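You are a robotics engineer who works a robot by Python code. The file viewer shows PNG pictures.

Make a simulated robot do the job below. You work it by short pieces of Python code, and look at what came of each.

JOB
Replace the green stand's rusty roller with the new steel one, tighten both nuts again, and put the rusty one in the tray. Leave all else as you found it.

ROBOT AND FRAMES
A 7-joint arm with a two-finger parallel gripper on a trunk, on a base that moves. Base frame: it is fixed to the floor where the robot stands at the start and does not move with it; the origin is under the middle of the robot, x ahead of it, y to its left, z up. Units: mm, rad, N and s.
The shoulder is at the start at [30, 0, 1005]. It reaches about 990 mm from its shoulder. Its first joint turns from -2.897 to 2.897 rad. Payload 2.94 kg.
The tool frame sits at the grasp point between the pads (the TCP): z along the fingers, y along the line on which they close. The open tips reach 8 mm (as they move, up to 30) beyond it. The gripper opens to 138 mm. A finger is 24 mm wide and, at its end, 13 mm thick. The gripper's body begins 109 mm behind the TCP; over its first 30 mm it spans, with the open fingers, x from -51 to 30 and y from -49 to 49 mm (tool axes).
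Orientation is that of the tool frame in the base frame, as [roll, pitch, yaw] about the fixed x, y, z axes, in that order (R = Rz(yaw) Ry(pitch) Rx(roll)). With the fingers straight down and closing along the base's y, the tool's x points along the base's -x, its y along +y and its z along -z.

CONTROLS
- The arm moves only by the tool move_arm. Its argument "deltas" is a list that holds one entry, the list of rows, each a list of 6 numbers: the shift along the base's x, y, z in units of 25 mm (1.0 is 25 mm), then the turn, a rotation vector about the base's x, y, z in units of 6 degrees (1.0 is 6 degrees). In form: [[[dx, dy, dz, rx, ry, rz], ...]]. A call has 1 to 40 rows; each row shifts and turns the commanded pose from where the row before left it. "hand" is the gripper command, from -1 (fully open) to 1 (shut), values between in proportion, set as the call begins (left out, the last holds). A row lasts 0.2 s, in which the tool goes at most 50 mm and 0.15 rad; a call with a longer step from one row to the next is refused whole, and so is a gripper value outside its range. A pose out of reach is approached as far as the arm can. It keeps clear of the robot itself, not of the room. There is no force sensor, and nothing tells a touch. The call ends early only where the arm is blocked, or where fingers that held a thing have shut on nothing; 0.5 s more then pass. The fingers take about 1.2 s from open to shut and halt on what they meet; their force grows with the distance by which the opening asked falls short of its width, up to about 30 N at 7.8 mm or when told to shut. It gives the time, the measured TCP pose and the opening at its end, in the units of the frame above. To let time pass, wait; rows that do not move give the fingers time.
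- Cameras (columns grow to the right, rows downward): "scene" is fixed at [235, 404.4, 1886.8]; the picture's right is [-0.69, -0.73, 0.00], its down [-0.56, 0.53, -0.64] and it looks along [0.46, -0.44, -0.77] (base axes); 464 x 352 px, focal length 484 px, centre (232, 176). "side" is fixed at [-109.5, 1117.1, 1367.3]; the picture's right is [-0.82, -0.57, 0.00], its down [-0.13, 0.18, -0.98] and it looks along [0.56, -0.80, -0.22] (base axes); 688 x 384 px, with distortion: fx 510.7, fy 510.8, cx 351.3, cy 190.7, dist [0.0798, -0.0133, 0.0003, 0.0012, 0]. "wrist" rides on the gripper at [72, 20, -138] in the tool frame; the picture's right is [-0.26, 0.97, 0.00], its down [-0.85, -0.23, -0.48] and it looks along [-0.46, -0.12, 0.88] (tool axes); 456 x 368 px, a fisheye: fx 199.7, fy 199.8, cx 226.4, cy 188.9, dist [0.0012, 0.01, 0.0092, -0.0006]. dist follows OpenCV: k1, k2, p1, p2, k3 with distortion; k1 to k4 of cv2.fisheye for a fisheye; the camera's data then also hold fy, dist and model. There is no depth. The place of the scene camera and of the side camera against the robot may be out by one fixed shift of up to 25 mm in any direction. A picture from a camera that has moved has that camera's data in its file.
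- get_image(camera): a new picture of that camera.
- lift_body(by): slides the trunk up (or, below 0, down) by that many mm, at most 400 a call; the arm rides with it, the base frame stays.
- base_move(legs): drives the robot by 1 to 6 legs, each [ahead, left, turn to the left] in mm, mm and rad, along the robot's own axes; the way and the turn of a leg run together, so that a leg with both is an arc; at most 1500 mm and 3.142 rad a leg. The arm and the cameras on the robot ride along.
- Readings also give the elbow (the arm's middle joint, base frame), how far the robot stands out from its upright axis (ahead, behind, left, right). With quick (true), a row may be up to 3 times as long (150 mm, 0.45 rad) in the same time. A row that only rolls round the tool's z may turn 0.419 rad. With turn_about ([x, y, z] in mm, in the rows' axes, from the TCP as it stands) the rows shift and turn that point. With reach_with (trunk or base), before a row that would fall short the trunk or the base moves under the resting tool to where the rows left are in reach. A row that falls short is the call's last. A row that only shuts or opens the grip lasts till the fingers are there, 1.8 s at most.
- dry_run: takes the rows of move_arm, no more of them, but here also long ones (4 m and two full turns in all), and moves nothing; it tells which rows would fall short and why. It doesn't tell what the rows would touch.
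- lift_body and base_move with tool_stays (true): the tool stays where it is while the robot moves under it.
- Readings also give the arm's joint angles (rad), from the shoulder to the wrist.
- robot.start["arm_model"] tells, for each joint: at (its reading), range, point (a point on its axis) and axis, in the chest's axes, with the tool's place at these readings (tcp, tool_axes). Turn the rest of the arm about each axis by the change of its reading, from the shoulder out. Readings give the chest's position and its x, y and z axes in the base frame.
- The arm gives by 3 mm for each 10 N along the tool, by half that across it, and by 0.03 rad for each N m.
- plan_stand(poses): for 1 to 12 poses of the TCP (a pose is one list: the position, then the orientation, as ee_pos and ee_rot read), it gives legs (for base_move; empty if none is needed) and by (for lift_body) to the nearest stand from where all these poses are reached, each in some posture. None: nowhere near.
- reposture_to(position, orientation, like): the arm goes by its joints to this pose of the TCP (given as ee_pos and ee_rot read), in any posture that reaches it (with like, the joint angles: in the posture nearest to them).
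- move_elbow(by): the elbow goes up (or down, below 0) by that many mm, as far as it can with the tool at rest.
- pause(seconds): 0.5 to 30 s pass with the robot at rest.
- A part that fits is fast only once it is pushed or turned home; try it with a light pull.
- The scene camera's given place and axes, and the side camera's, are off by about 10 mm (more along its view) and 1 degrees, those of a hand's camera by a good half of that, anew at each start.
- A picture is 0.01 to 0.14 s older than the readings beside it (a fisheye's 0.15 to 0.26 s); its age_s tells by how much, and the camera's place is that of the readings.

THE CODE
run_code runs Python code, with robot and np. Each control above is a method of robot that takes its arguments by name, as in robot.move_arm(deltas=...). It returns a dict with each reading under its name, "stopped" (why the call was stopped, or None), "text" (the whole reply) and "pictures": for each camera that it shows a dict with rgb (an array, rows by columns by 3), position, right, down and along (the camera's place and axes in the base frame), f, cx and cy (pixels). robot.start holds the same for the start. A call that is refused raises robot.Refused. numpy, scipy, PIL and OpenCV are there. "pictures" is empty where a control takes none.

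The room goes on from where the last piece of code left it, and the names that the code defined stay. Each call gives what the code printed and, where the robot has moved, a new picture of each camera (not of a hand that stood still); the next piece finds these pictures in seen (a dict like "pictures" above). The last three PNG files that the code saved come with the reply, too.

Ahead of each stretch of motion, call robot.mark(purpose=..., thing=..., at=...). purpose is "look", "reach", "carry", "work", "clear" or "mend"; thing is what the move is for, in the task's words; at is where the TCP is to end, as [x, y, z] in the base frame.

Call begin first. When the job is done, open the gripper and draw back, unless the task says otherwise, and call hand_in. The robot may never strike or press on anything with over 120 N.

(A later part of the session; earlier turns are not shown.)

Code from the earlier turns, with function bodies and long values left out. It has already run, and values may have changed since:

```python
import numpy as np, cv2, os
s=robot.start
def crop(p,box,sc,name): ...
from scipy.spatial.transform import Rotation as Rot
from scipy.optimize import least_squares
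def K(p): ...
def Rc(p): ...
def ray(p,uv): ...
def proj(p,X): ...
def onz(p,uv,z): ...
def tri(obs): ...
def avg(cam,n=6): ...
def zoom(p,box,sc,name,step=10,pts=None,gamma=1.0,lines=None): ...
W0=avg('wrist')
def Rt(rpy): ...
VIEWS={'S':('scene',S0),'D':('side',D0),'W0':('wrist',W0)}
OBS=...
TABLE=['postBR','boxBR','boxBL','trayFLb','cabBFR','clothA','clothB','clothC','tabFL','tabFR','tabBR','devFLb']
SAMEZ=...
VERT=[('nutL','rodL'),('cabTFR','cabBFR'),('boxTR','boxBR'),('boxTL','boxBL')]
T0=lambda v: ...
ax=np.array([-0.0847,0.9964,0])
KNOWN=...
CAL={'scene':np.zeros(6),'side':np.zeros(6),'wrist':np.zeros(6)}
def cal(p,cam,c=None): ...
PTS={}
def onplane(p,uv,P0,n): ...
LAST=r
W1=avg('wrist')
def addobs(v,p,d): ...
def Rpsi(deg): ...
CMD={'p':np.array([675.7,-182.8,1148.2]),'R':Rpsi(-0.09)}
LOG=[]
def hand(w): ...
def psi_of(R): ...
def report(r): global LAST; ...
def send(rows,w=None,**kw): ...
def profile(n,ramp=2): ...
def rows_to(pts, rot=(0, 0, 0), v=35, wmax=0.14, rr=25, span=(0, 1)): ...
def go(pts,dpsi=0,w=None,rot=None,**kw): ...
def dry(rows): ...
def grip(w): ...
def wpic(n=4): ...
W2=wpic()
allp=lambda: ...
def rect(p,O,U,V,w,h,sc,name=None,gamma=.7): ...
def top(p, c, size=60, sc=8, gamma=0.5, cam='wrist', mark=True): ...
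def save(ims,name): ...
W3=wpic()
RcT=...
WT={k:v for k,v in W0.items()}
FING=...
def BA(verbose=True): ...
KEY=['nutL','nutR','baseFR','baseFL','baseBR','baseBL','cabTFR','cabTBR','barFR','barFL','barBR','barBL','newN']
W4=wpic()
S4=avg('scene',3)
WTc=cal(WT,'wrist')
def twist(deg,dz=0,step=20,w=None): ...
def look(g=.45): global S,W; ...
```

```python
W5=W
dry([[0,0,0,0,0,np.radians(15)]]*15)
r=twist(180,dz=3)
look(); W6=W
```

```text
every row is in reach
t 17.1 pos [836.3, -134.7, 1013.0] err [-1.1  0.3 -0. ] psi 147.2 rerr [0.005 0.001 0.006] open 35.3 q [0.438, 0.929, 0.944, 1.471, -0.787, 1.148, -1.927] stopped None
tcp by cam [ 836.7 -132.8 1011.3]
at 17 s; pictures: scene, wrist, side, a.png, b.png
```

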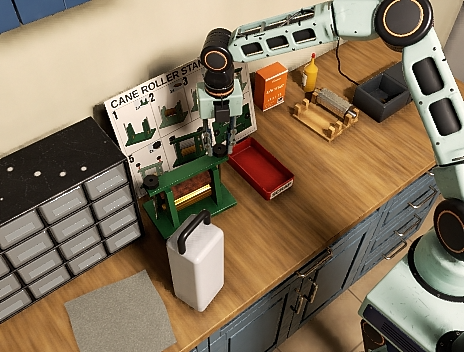

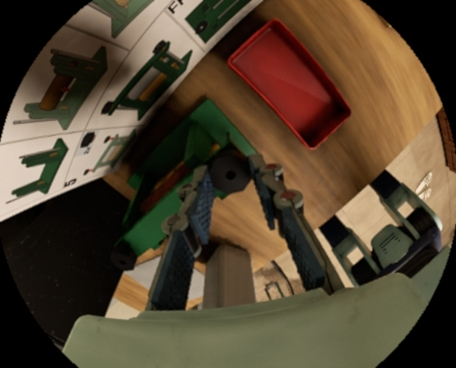

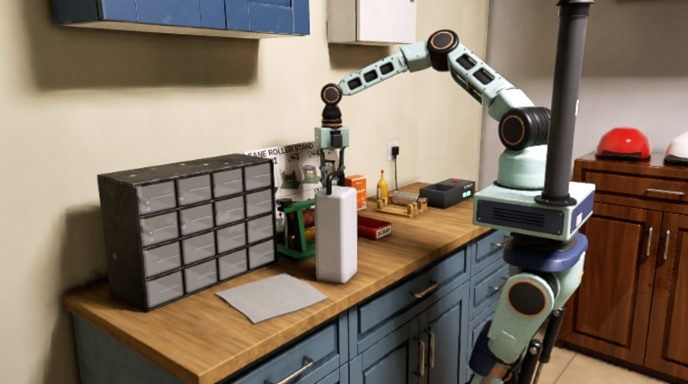

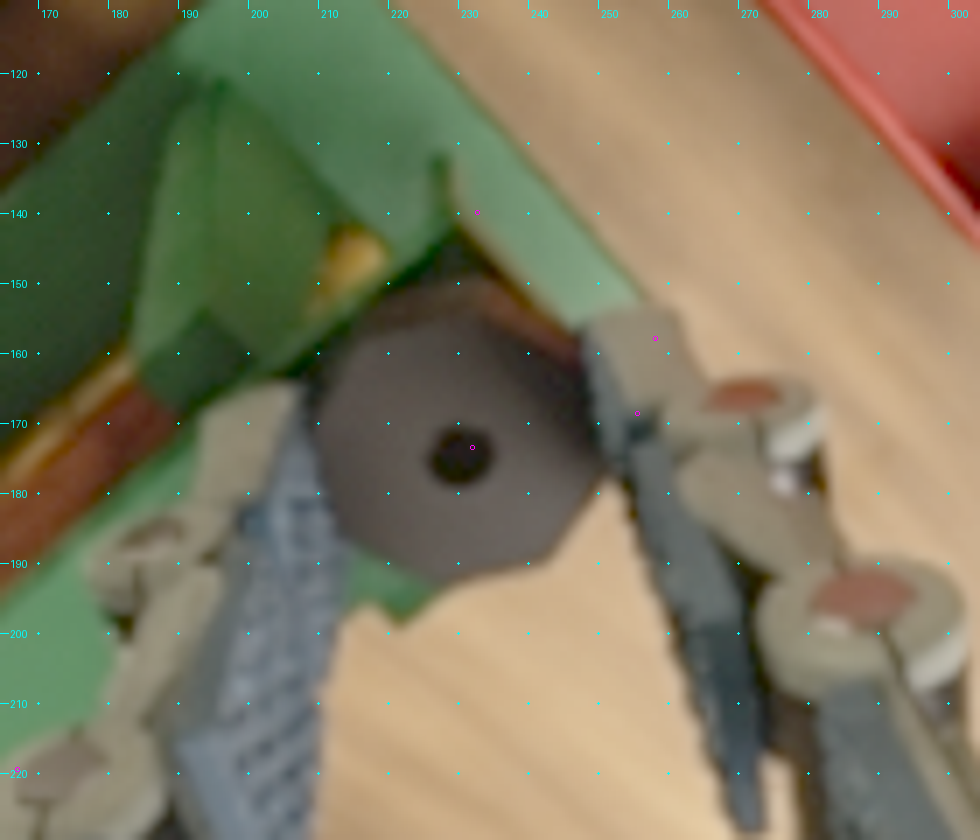

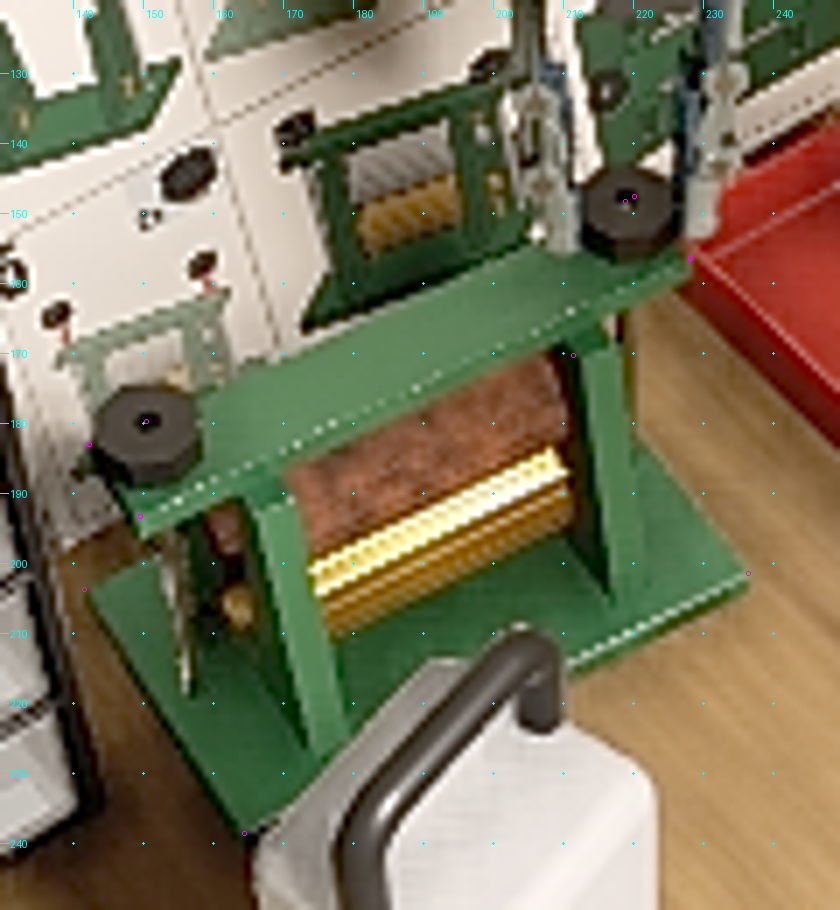

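```python
AM=s['arm_model']
def fk(q,chest=None):
    R=np.eye(3);t=np.zeros(3)
    for i in range(7):
        Ri=Rot.from_rotvec(np.array(AM['axis'][i])/np.linalg.norm(AM['axis'][i])*(q[i]-AM['at'][i])).as_matrix(); pi=np.array(AM['point'][i])
        t=t+R@(pi-Ri@pi); R=R@Ri
    return R@np.array(AM['tcp'])+t+(CH if chest is None else chest),R@np.array(AM['tool_axes']).T
CH=np.mean([l[1]['chest position'] for l in LOG],0)
r=twist(45,dz=2.5)
look()
for c,l in LOG: print(c['p'].round(1),l['ee_pos'],(fk(l['joint angles'])[0]).round(1),l['chest position'],l['trunk travel left (down, up)'])
```

```text
t 18.2 pos [837.5, -134.8, 1011.1] err [ 0.1  0.2 -4.4] psi -168.0 rerr [0.002 0.002 0.004] open 35.3 q [0.499, 1.009, 1.086, 1.47, -0.915, 1.225, -2.642] stopped None
tcp by cam [ 836.8 -135.  1010.4]
[ 770. -154. 1095.] [769.2, -154.9, 1095.8] [ 769.9 -155.1 1095.7] [244.3, -210.6, 1204.9] [-425.0, 28.0]
[ 836.  -135.3 1042. ] [835.7, -135.7, 1042.1] [ 835.6 -134.8 1041.6] [244.4, -210.7, 1204.9] [-425.0, 28.0]
[ 837.4 -135.  1010. ] [836.6, -136.4, 1011.1] [ 837.  -135.8 1011. ] [244.4, -210.6, 1204.9] [-425.0, 28.0]
[ 837.4 -135.  1010. ] [836.5, -136.4, 1011.1] [ 837.  -135.8 1011. ] [244.4, -210.6, 1204.9] [-425.0, 28.0]
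[ 837.4 -135.  1010. ] [838.6, -134.5, 1012.1] [ 838.7 -134.6 1010.9] [244.8, -210.6, 1205.0] [-425.0, 28.0]
[ 837.4 -135.  1013. ] [836.3, -134.7, 1013.0] [ 836.3 -133.6 1011.5] [244.4, -210.3, 1205.0] [-425.0, 28.0]
[ 837.4 -135.  1015.5] [837.5, -134.8, 1011.1] [ 835.5 -133.9 1012.1] [244.8, -210.6, 1204.8] [-425.0, 28.0]
at 18 s; pictures: scene, wrist, side, a.png, b.png
```

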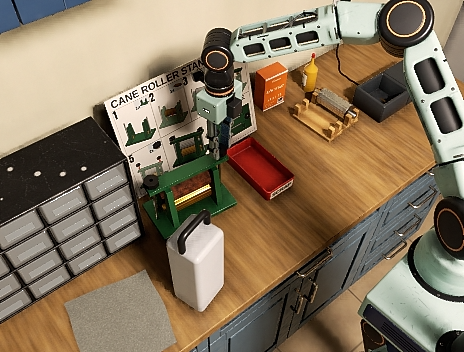

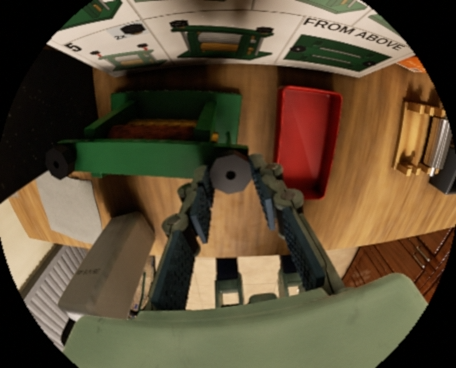

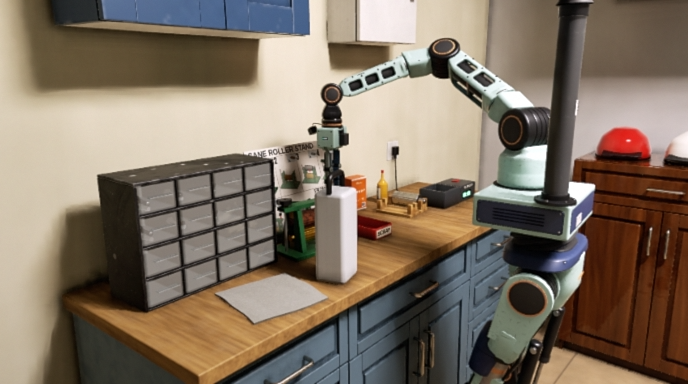

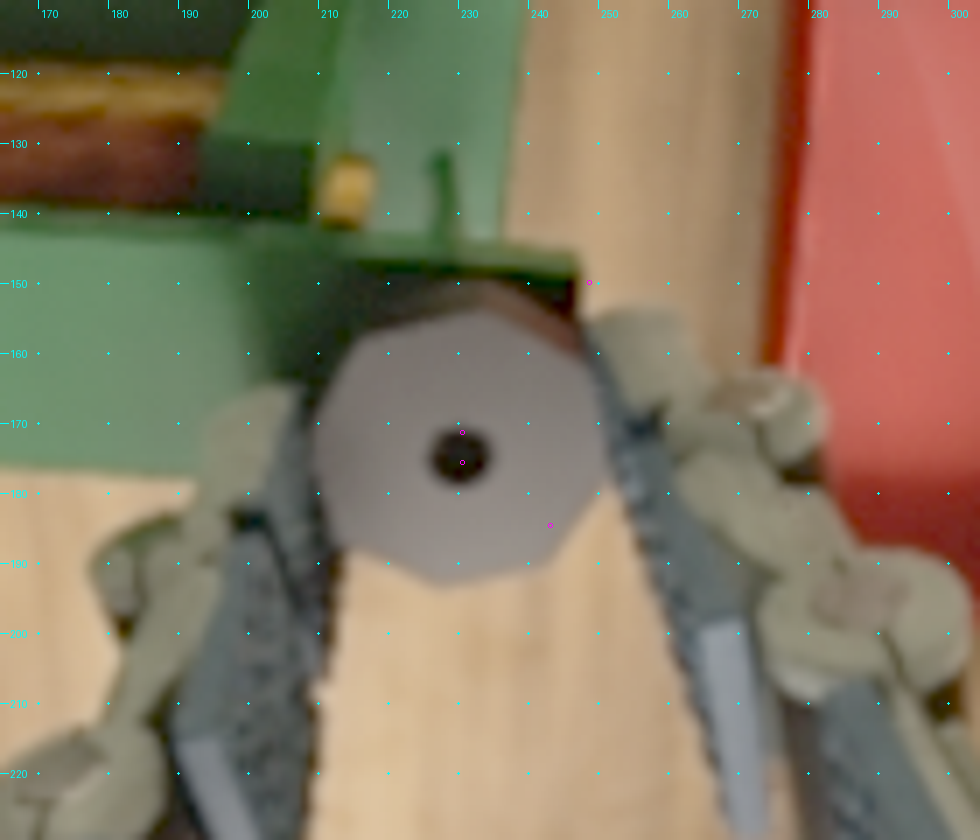

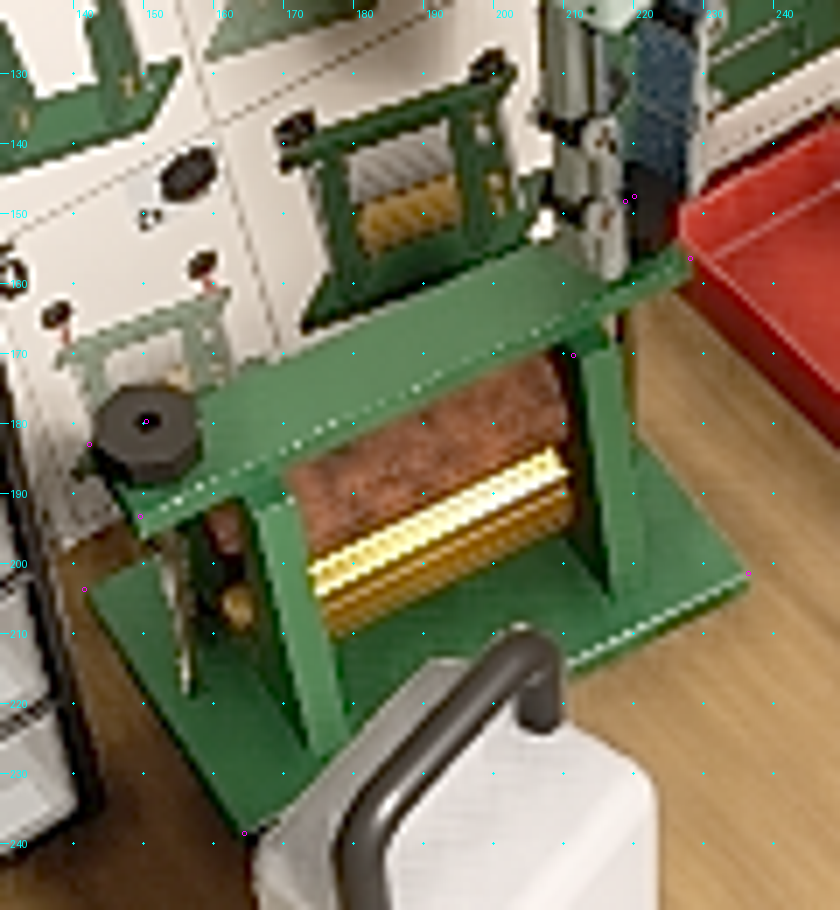

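```python
def trows(deg,dz=0,step=22):
    n=1
    while profile(n,1).max()*abs(deg)>step: n+=1
    pr=profile(n,1); rows=np.zeros((n,6)); rows[:,5]=np.radians(deg)*pr; rows[:,2]=dz*pr; return rows
def rewind(deg,dz=0,w=46): return send(np.r_[np.zeros((1,6)),trows(deg,dz)],w)
def est():
    w=robot.get_image(camera='wrist')['pictures']['wrist']
    a=np.array([LAST['ee_pos'],fk(LAST['joint angles'],np.array(LAST['chest position']))[0],w['position']-Rt(LAST['ee_rot'])@WT['position']])
    m=a.mean(0); print('  est',m.round(1),'est-cmd',(m-CMD['p']).round(1),'z',a[:,2].round(1)); return m
r=rewind(-315,dz=-5); est()
r=grip(0); est()
r=twist(315,dz=4.5,step=22); est()
look()
```

```text
t 22.3 pos [836.2, -135.6, 1011.0] err [-1.2 -0.6  0.5] psi -123.3 rerr [-0.    -0.    -0.001] open 46.1 q [-0.176, 0.714, -0.063, 1.466, 0.051, 0.963, 2.248] stopped None
  est [ 836.7 -134.9 1011.4] est-cmd [-0.7  0.1  0.9] z [1011.  1010.8 1012.3]
t 23.0 pos [836.1, -135.7, 1010.9] err [-1.3 -0.7  0.4] psi -123.2 rerr [0.001 0.001 0.001] open 35.2 q [-0.175, 0.714, -0.063, 1.464, 0.052, 0.965, 2.246] stopped None
  est [ 836.8 -135.1 1011.5] est-cmd [-0.6 -0.1  1. ] z [1010.9 1011.5 1012.2]
t 26.6 pos [837.6, -135.6, 1011.9] err [ 0.2 -0.6 -3.1] psi -167.8 rerr [0.001 0.002 0.007] open 35.2 q [0.499, 1.007, 1.086, 1.468, -0.915, 1.227, -2.649] stopped None
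  est [ 837.  -134.8 1012.5] est-cmd [-0.4  0.2 -2.5] z [1011.9 1012.5 1013.3]
tcp by cam [ 837.9 -135.3 1013.3]
at 27 s; pictures: scene, wrist, side, a.png, b.png
```

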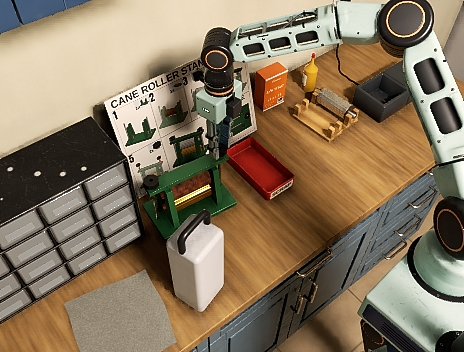

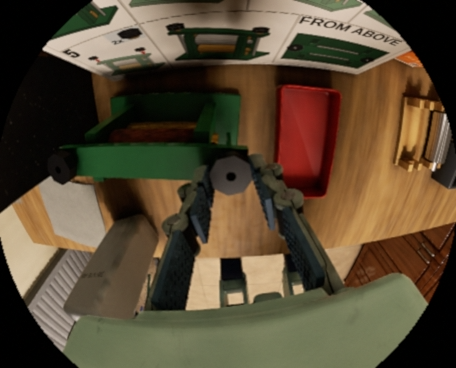

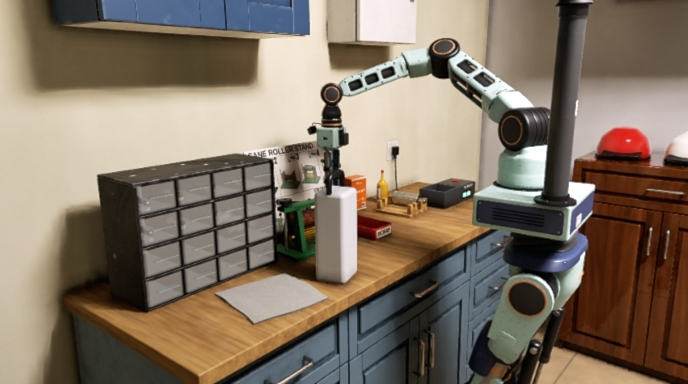

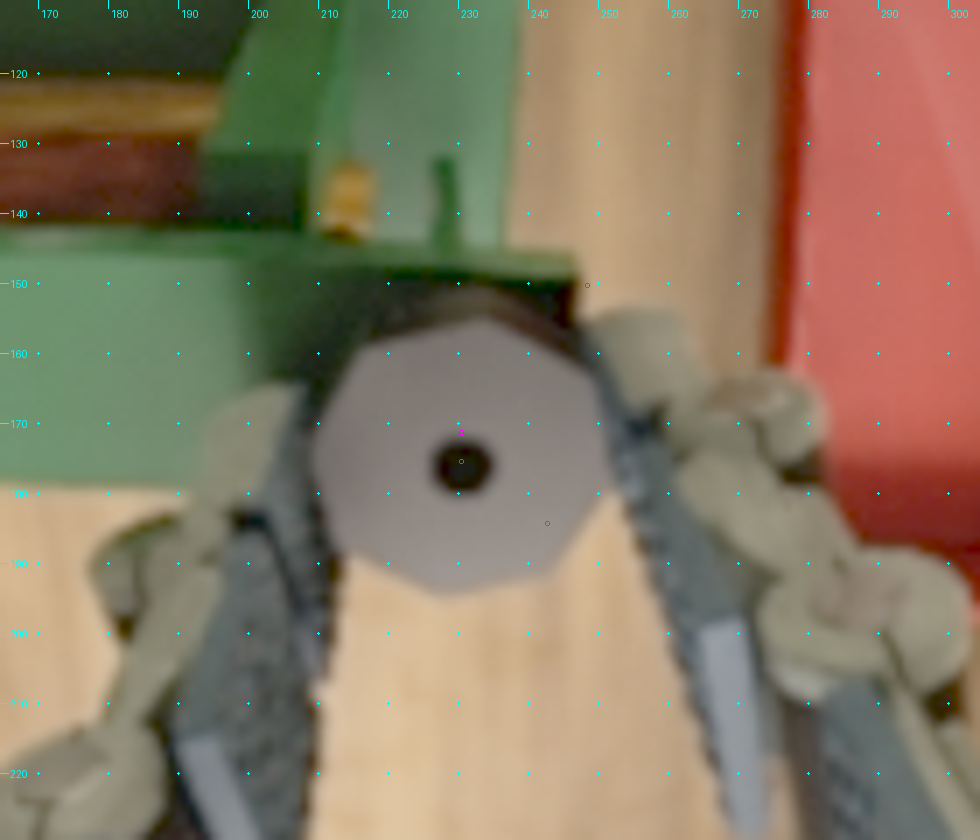

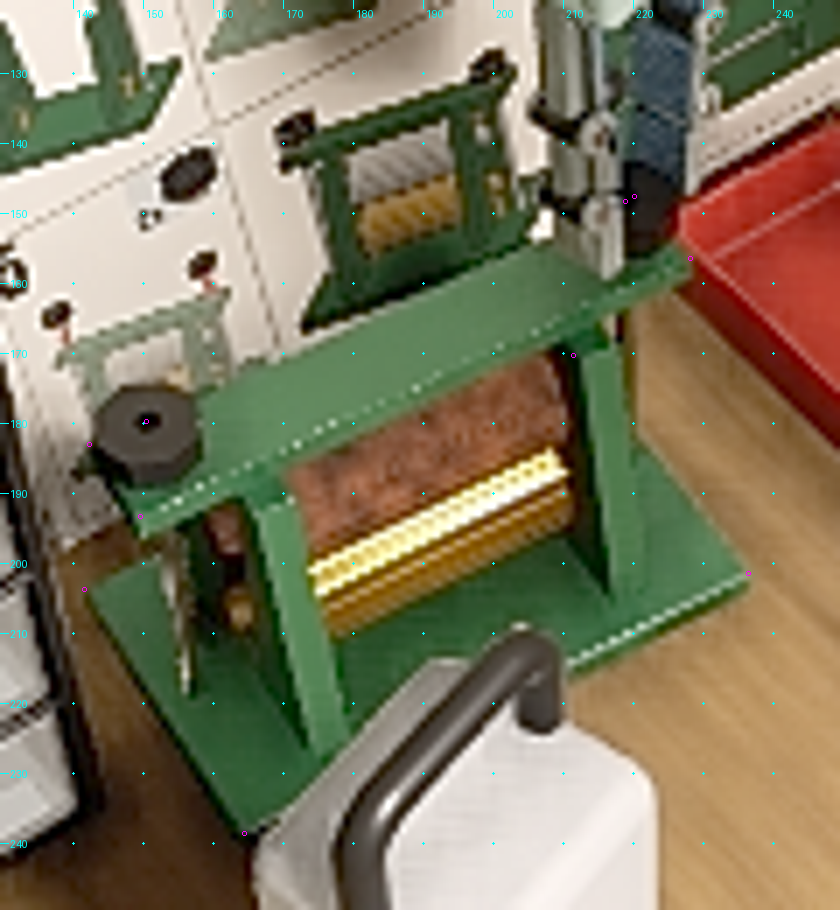

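```python
TURN={'R':630}
for i in range(2):
    r=rewind(-315,dz=-3.4)
    if r['stopped']: break
    r=grip(0); z0=est()[2]
    if r['stopped'] or not 33<r['opening']<38: break
    r=twist(315,dz=4.5,step=22); z1=est()[2]; TURN['R']+=315
    print('rise',z1-z0,TURN)
    if r['stopped'] or z1-z0>2.7: break
look()
```

```text
t 30.7 pos [837.6, -135.9, 1012.2] err [ 0.2 -0.9  0.6] psi -123.3 rerr [ 0.001 -0.002 -0.002] open 46.3 q [-0.171, 0.709, -0.056, 1.47, 0.047, 0.963, 2.251] stopped None
t 31.4 pos [837.7, -135.9, 1012.3] err [ 0.3 -0.9  0.7] psi -123.3 rerr [ 0.001 -0.002 -0.002] open 35.3 q [-0.171, 0.709, -0.056, 1.47, 0.047, 0.963, 2.251] stopped None
  est [ 837.2 -135.2 1013.4] est-cmd [-0.2 -0.2  1.8] z [1012.3 1014.5 1013.3]
t 35.0 pos [837.5, -135.3, 1014.0] err [ 0.1 -0.3 -2.1] psi -168.0 rerr [0.002 0.002 0.003] open 35.3 q [0.494, 0.998, 1.075, 1.466, -0.904, 1.223, -2.651] stopped None
  est [ 837.4 -134.6 1014.3] est-cmd [-0.   0.4 -1.8] z [1014.  1014.6 1014.2]
rise 0.9121632117747822 {'R': 945}
t 39.1 pos [836.9, -136.5, 1014.1] err [-0.5 -1.5  1.4] psi -123.5 rerr [-0.002 -0.003 -0.005] open 46.2 q [-0.178, 0.709, -0.066, 1.466, 0.049, 0.967, 2.255] stopped None
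t 39.8 pos [836.5, -136.3, 1014.1] err [-0.9 -1.3  1.4] psi -123.2 rerr [-0.004 -0.003 -0.   ] open 35.0 q [-0.18, 0.709, -0.066, 1.468, 0.049, 0.965, 2.251] stopped None
  est [ 836.9 -135.2 1014.2] est-cmd [-0.5 -0.2  1.5] z [1014.1 1013.5 1014.9]
t 43.5 pos [837.6, -135.3, 1018.0] err [ 0.2 -0.3  0.8] psi -167.9 rerr [-0.003  0.001  0.006] open 35.0 q [0.496, 1.004, 1.091, 1.459, -0.915, 1.239, -2.646] stopped None
  est [ 837.4 -134.7 1018.2] est-cmd [-0.   0.3  1. ] z [1018.  1017.4 1019.3]
rise 4.059505337688279 {'R': 1260}
tcp by cam [ 838.1 -134.2 1019.3]
at 43 s; pictures: scene, wrist, side, a.png, b.png
```

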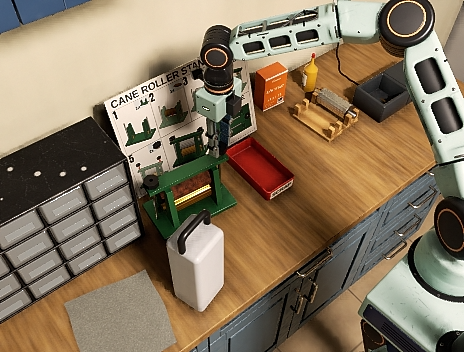

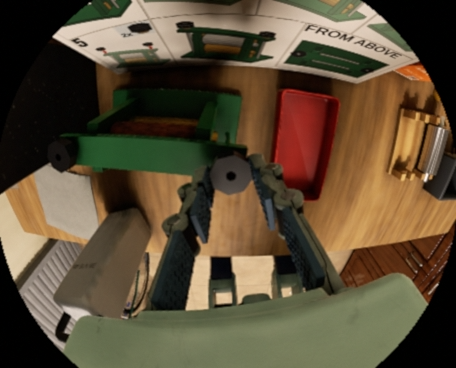

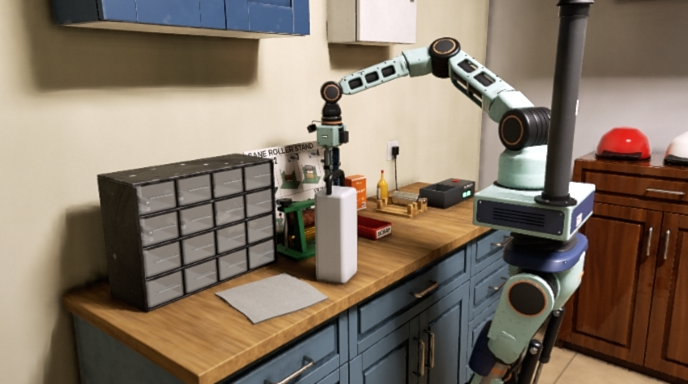

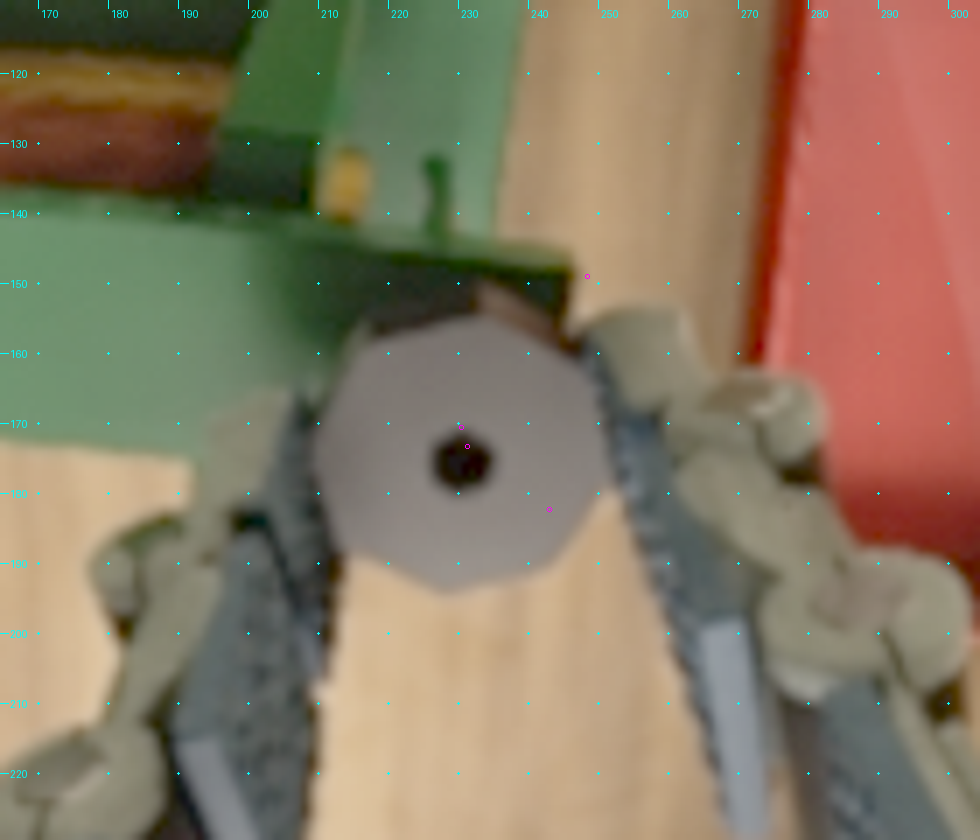

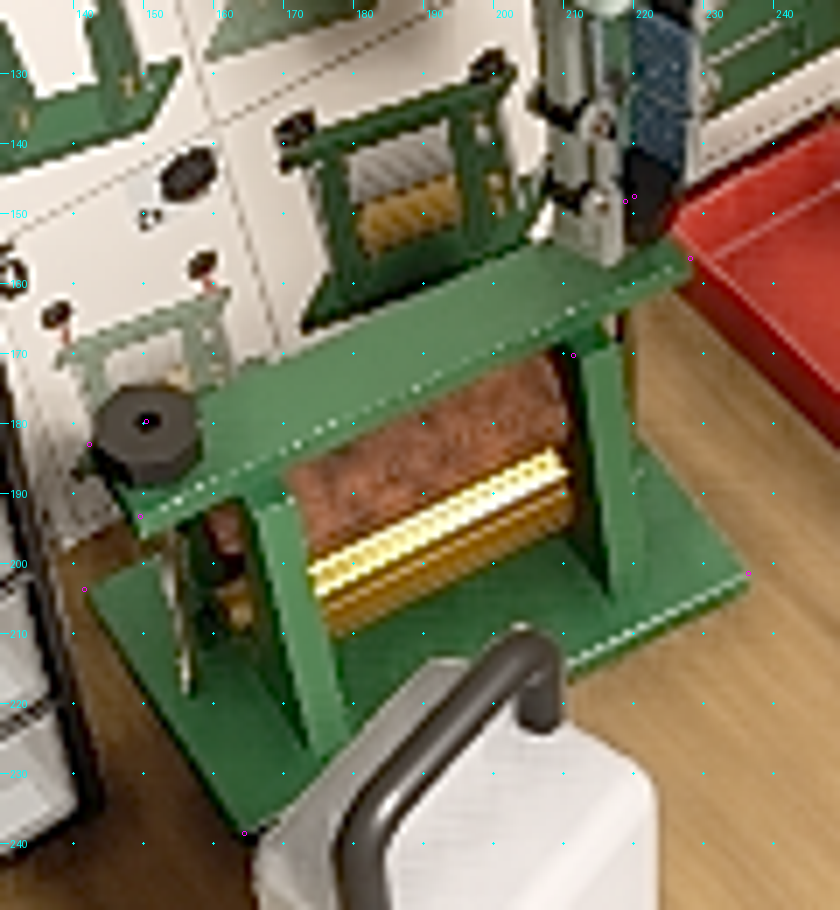

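```python
W7=W
Wn=wpic()
print(np.abs(Wn['rgb'].astype(int)-W7['rgb']).mean(),np.abs(seen['wrist']['rgb'].astype(int)-W7['rgb']).mean())
print(psi_of(Rc(Wn).T@Rc(WT)),psi_of(Rc(W7).T@Rc(WT)))
zoom(cal(Wn,'wrist'),(0,0,456,330),3,'a.png',gamma=.55,pts=allp(),step=20)
zoom(cal(W6,'wrist'),(0,0,456,330),3,'b.png',gamma=.55,pts=allp(),step=20)
zoom(cal(W5,'wrist'),(0,0,456,330),3,'c.png',gamma=.55,pts=allp(),step=20)
print(sorted(os.listdir('pics'))[-12:])
```

```text
1.8985109966946352 3.226781003686753
-168.0006078110121 -168.0006078110121
['128_side.json', '128_side.png', '128_wrist.json', '128_wrist.png', '129_wrist.json', '129_wrist.png', '130_wrist.json', '130_wrist.png', '131_wrist.json', '131_wrist.png', '132_wrist.json', '132_wrist.png']
at 43 s; pictures: a.png, b.png, c.png
```

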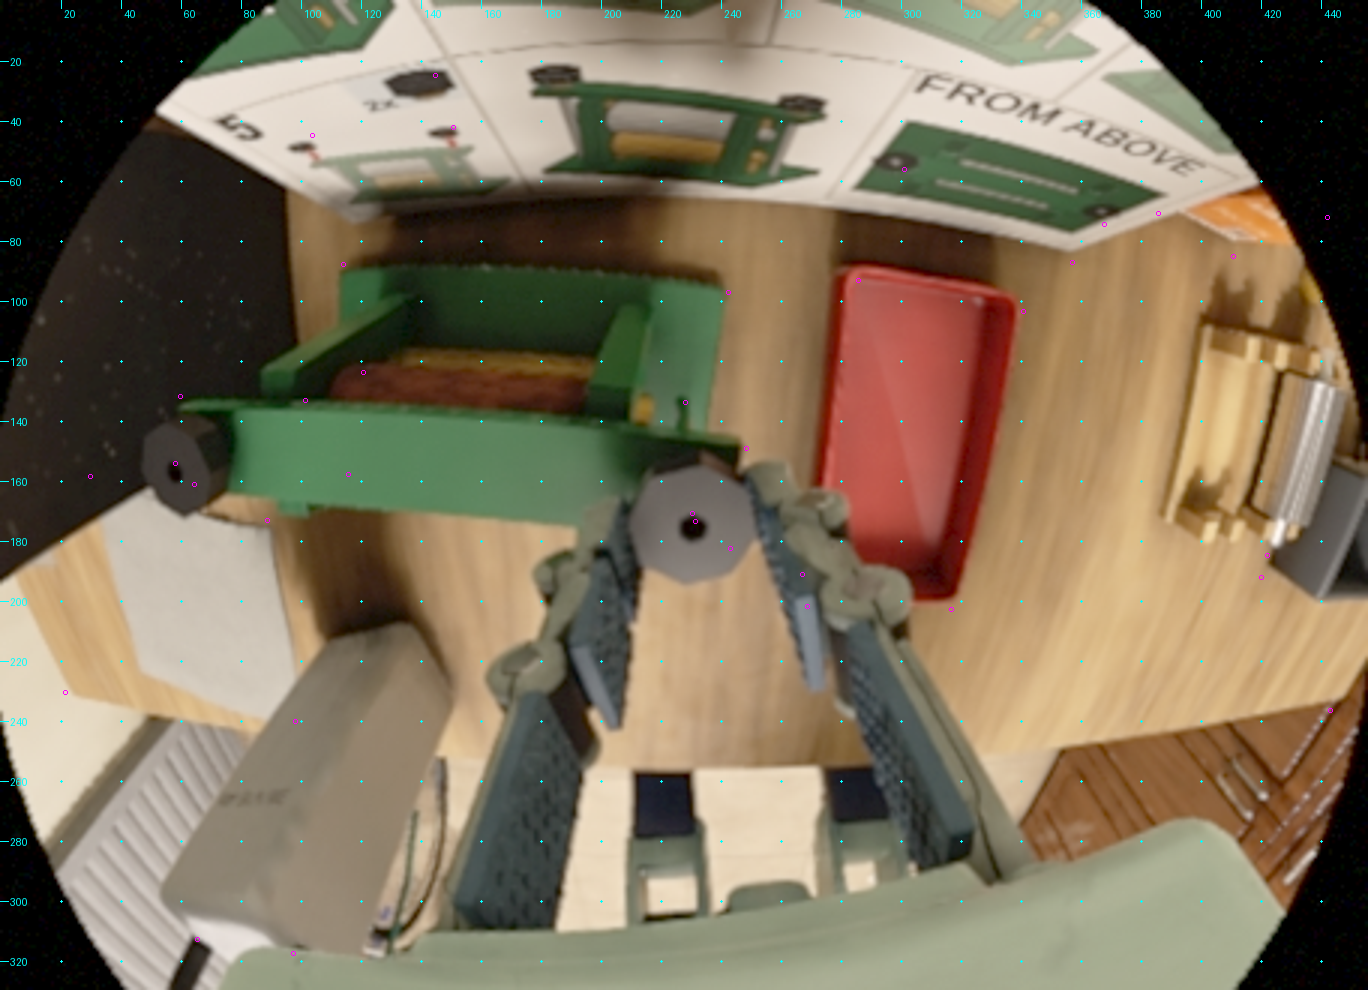

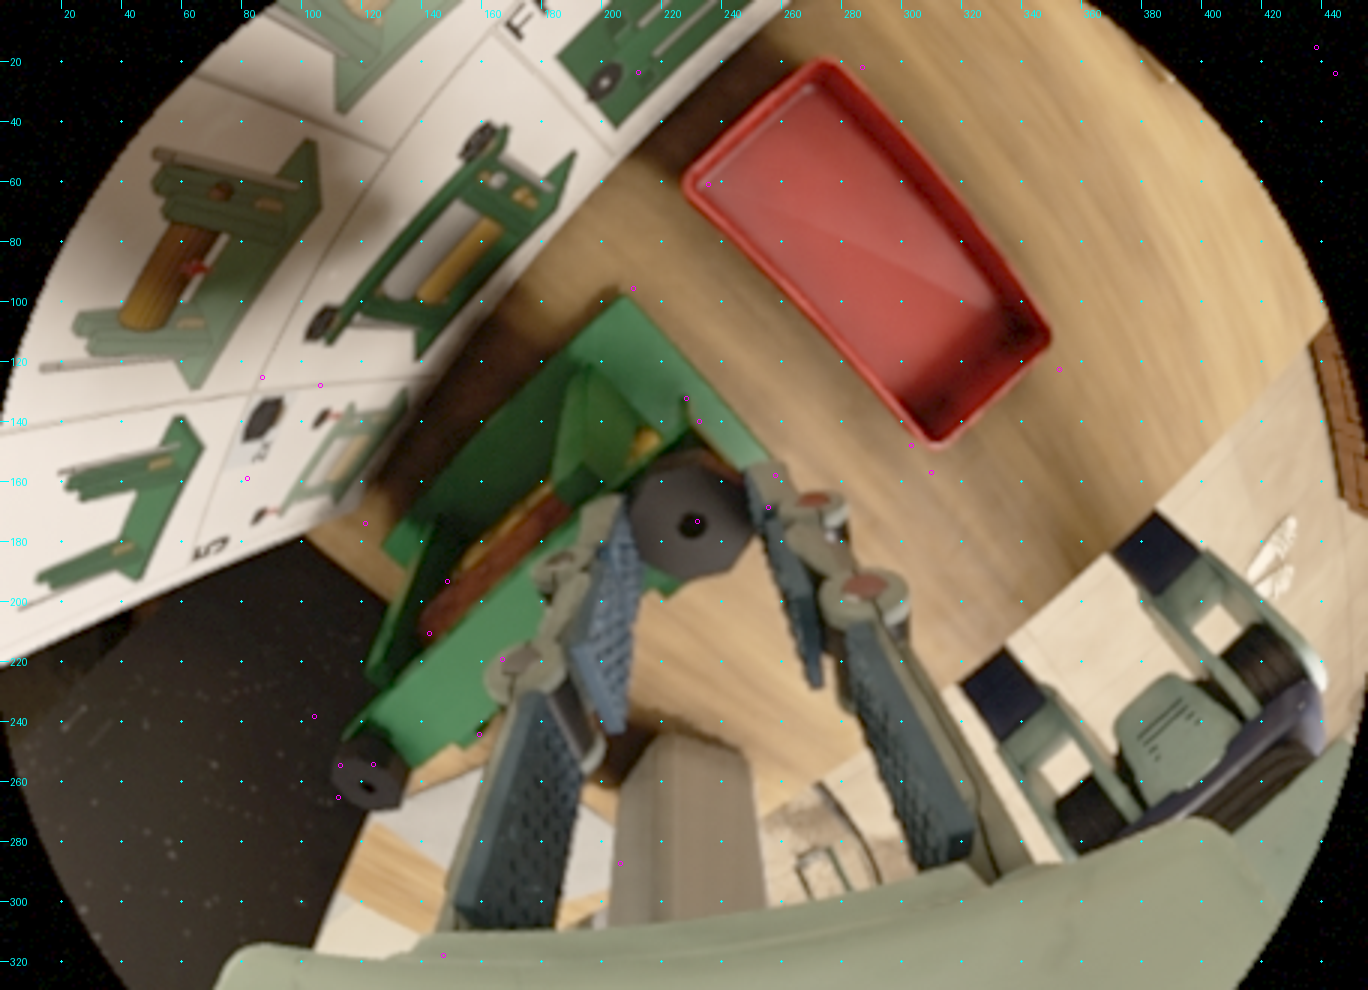

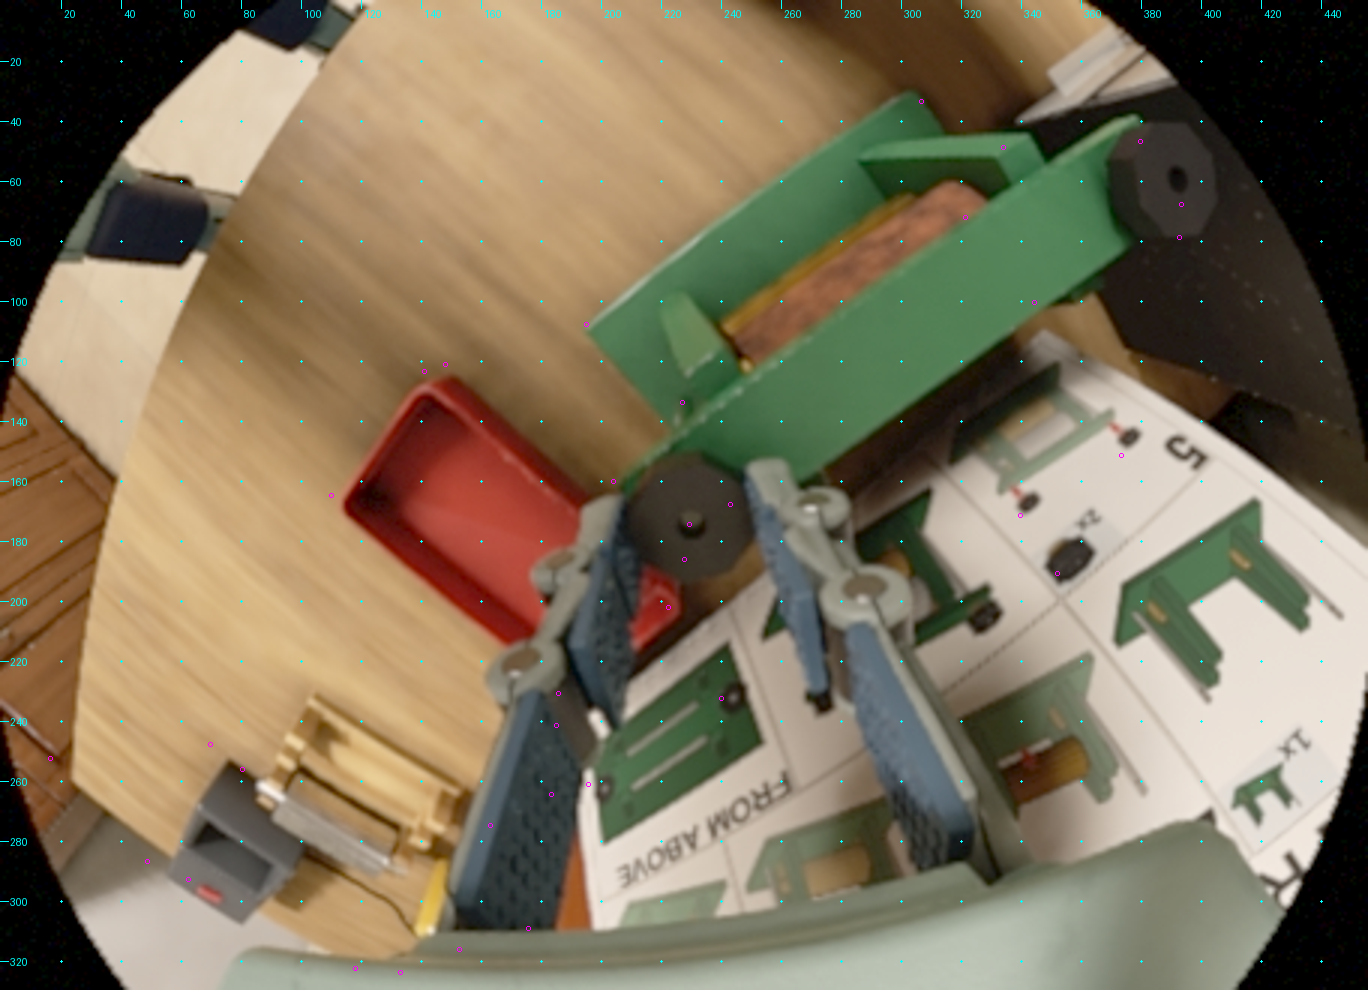

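```python
def wpic(n=4,settle=True):
    if settle: report(robot.pause(seconds=.5))
    return avg('wrist',n)
W8=wpic()
print(np.abs(W8['rgb'].astype(int)-W7['rgb']).mean())
zoom(cal(W8,'wrist'),(20,10,260,240),5,'a.png',gamma=.55,pts=allp())
zoom(cal(W8,'wrist'),(220,20,456,240),5,'b.png',gamma=.55,pts=allp())
zoom(cal(W4,'wrist'),(50,0,430,290),4,'c.png',gamma=.55,pts=allp())
```

```text
t 44.0 pos [837.4, -135.2, 1018.1] err [ 0.  -0.2  0.9] psi -168.1 rerr [-0.002  0.002  0.002] open 35.0 q [0.496, 1.002, 1.091, 1.461, -0.913, 1.239, -2.642] stopped None
6.843372584541063
at 44 s; pictures: scene, wrist, side, a.png, b.png, c.png
```

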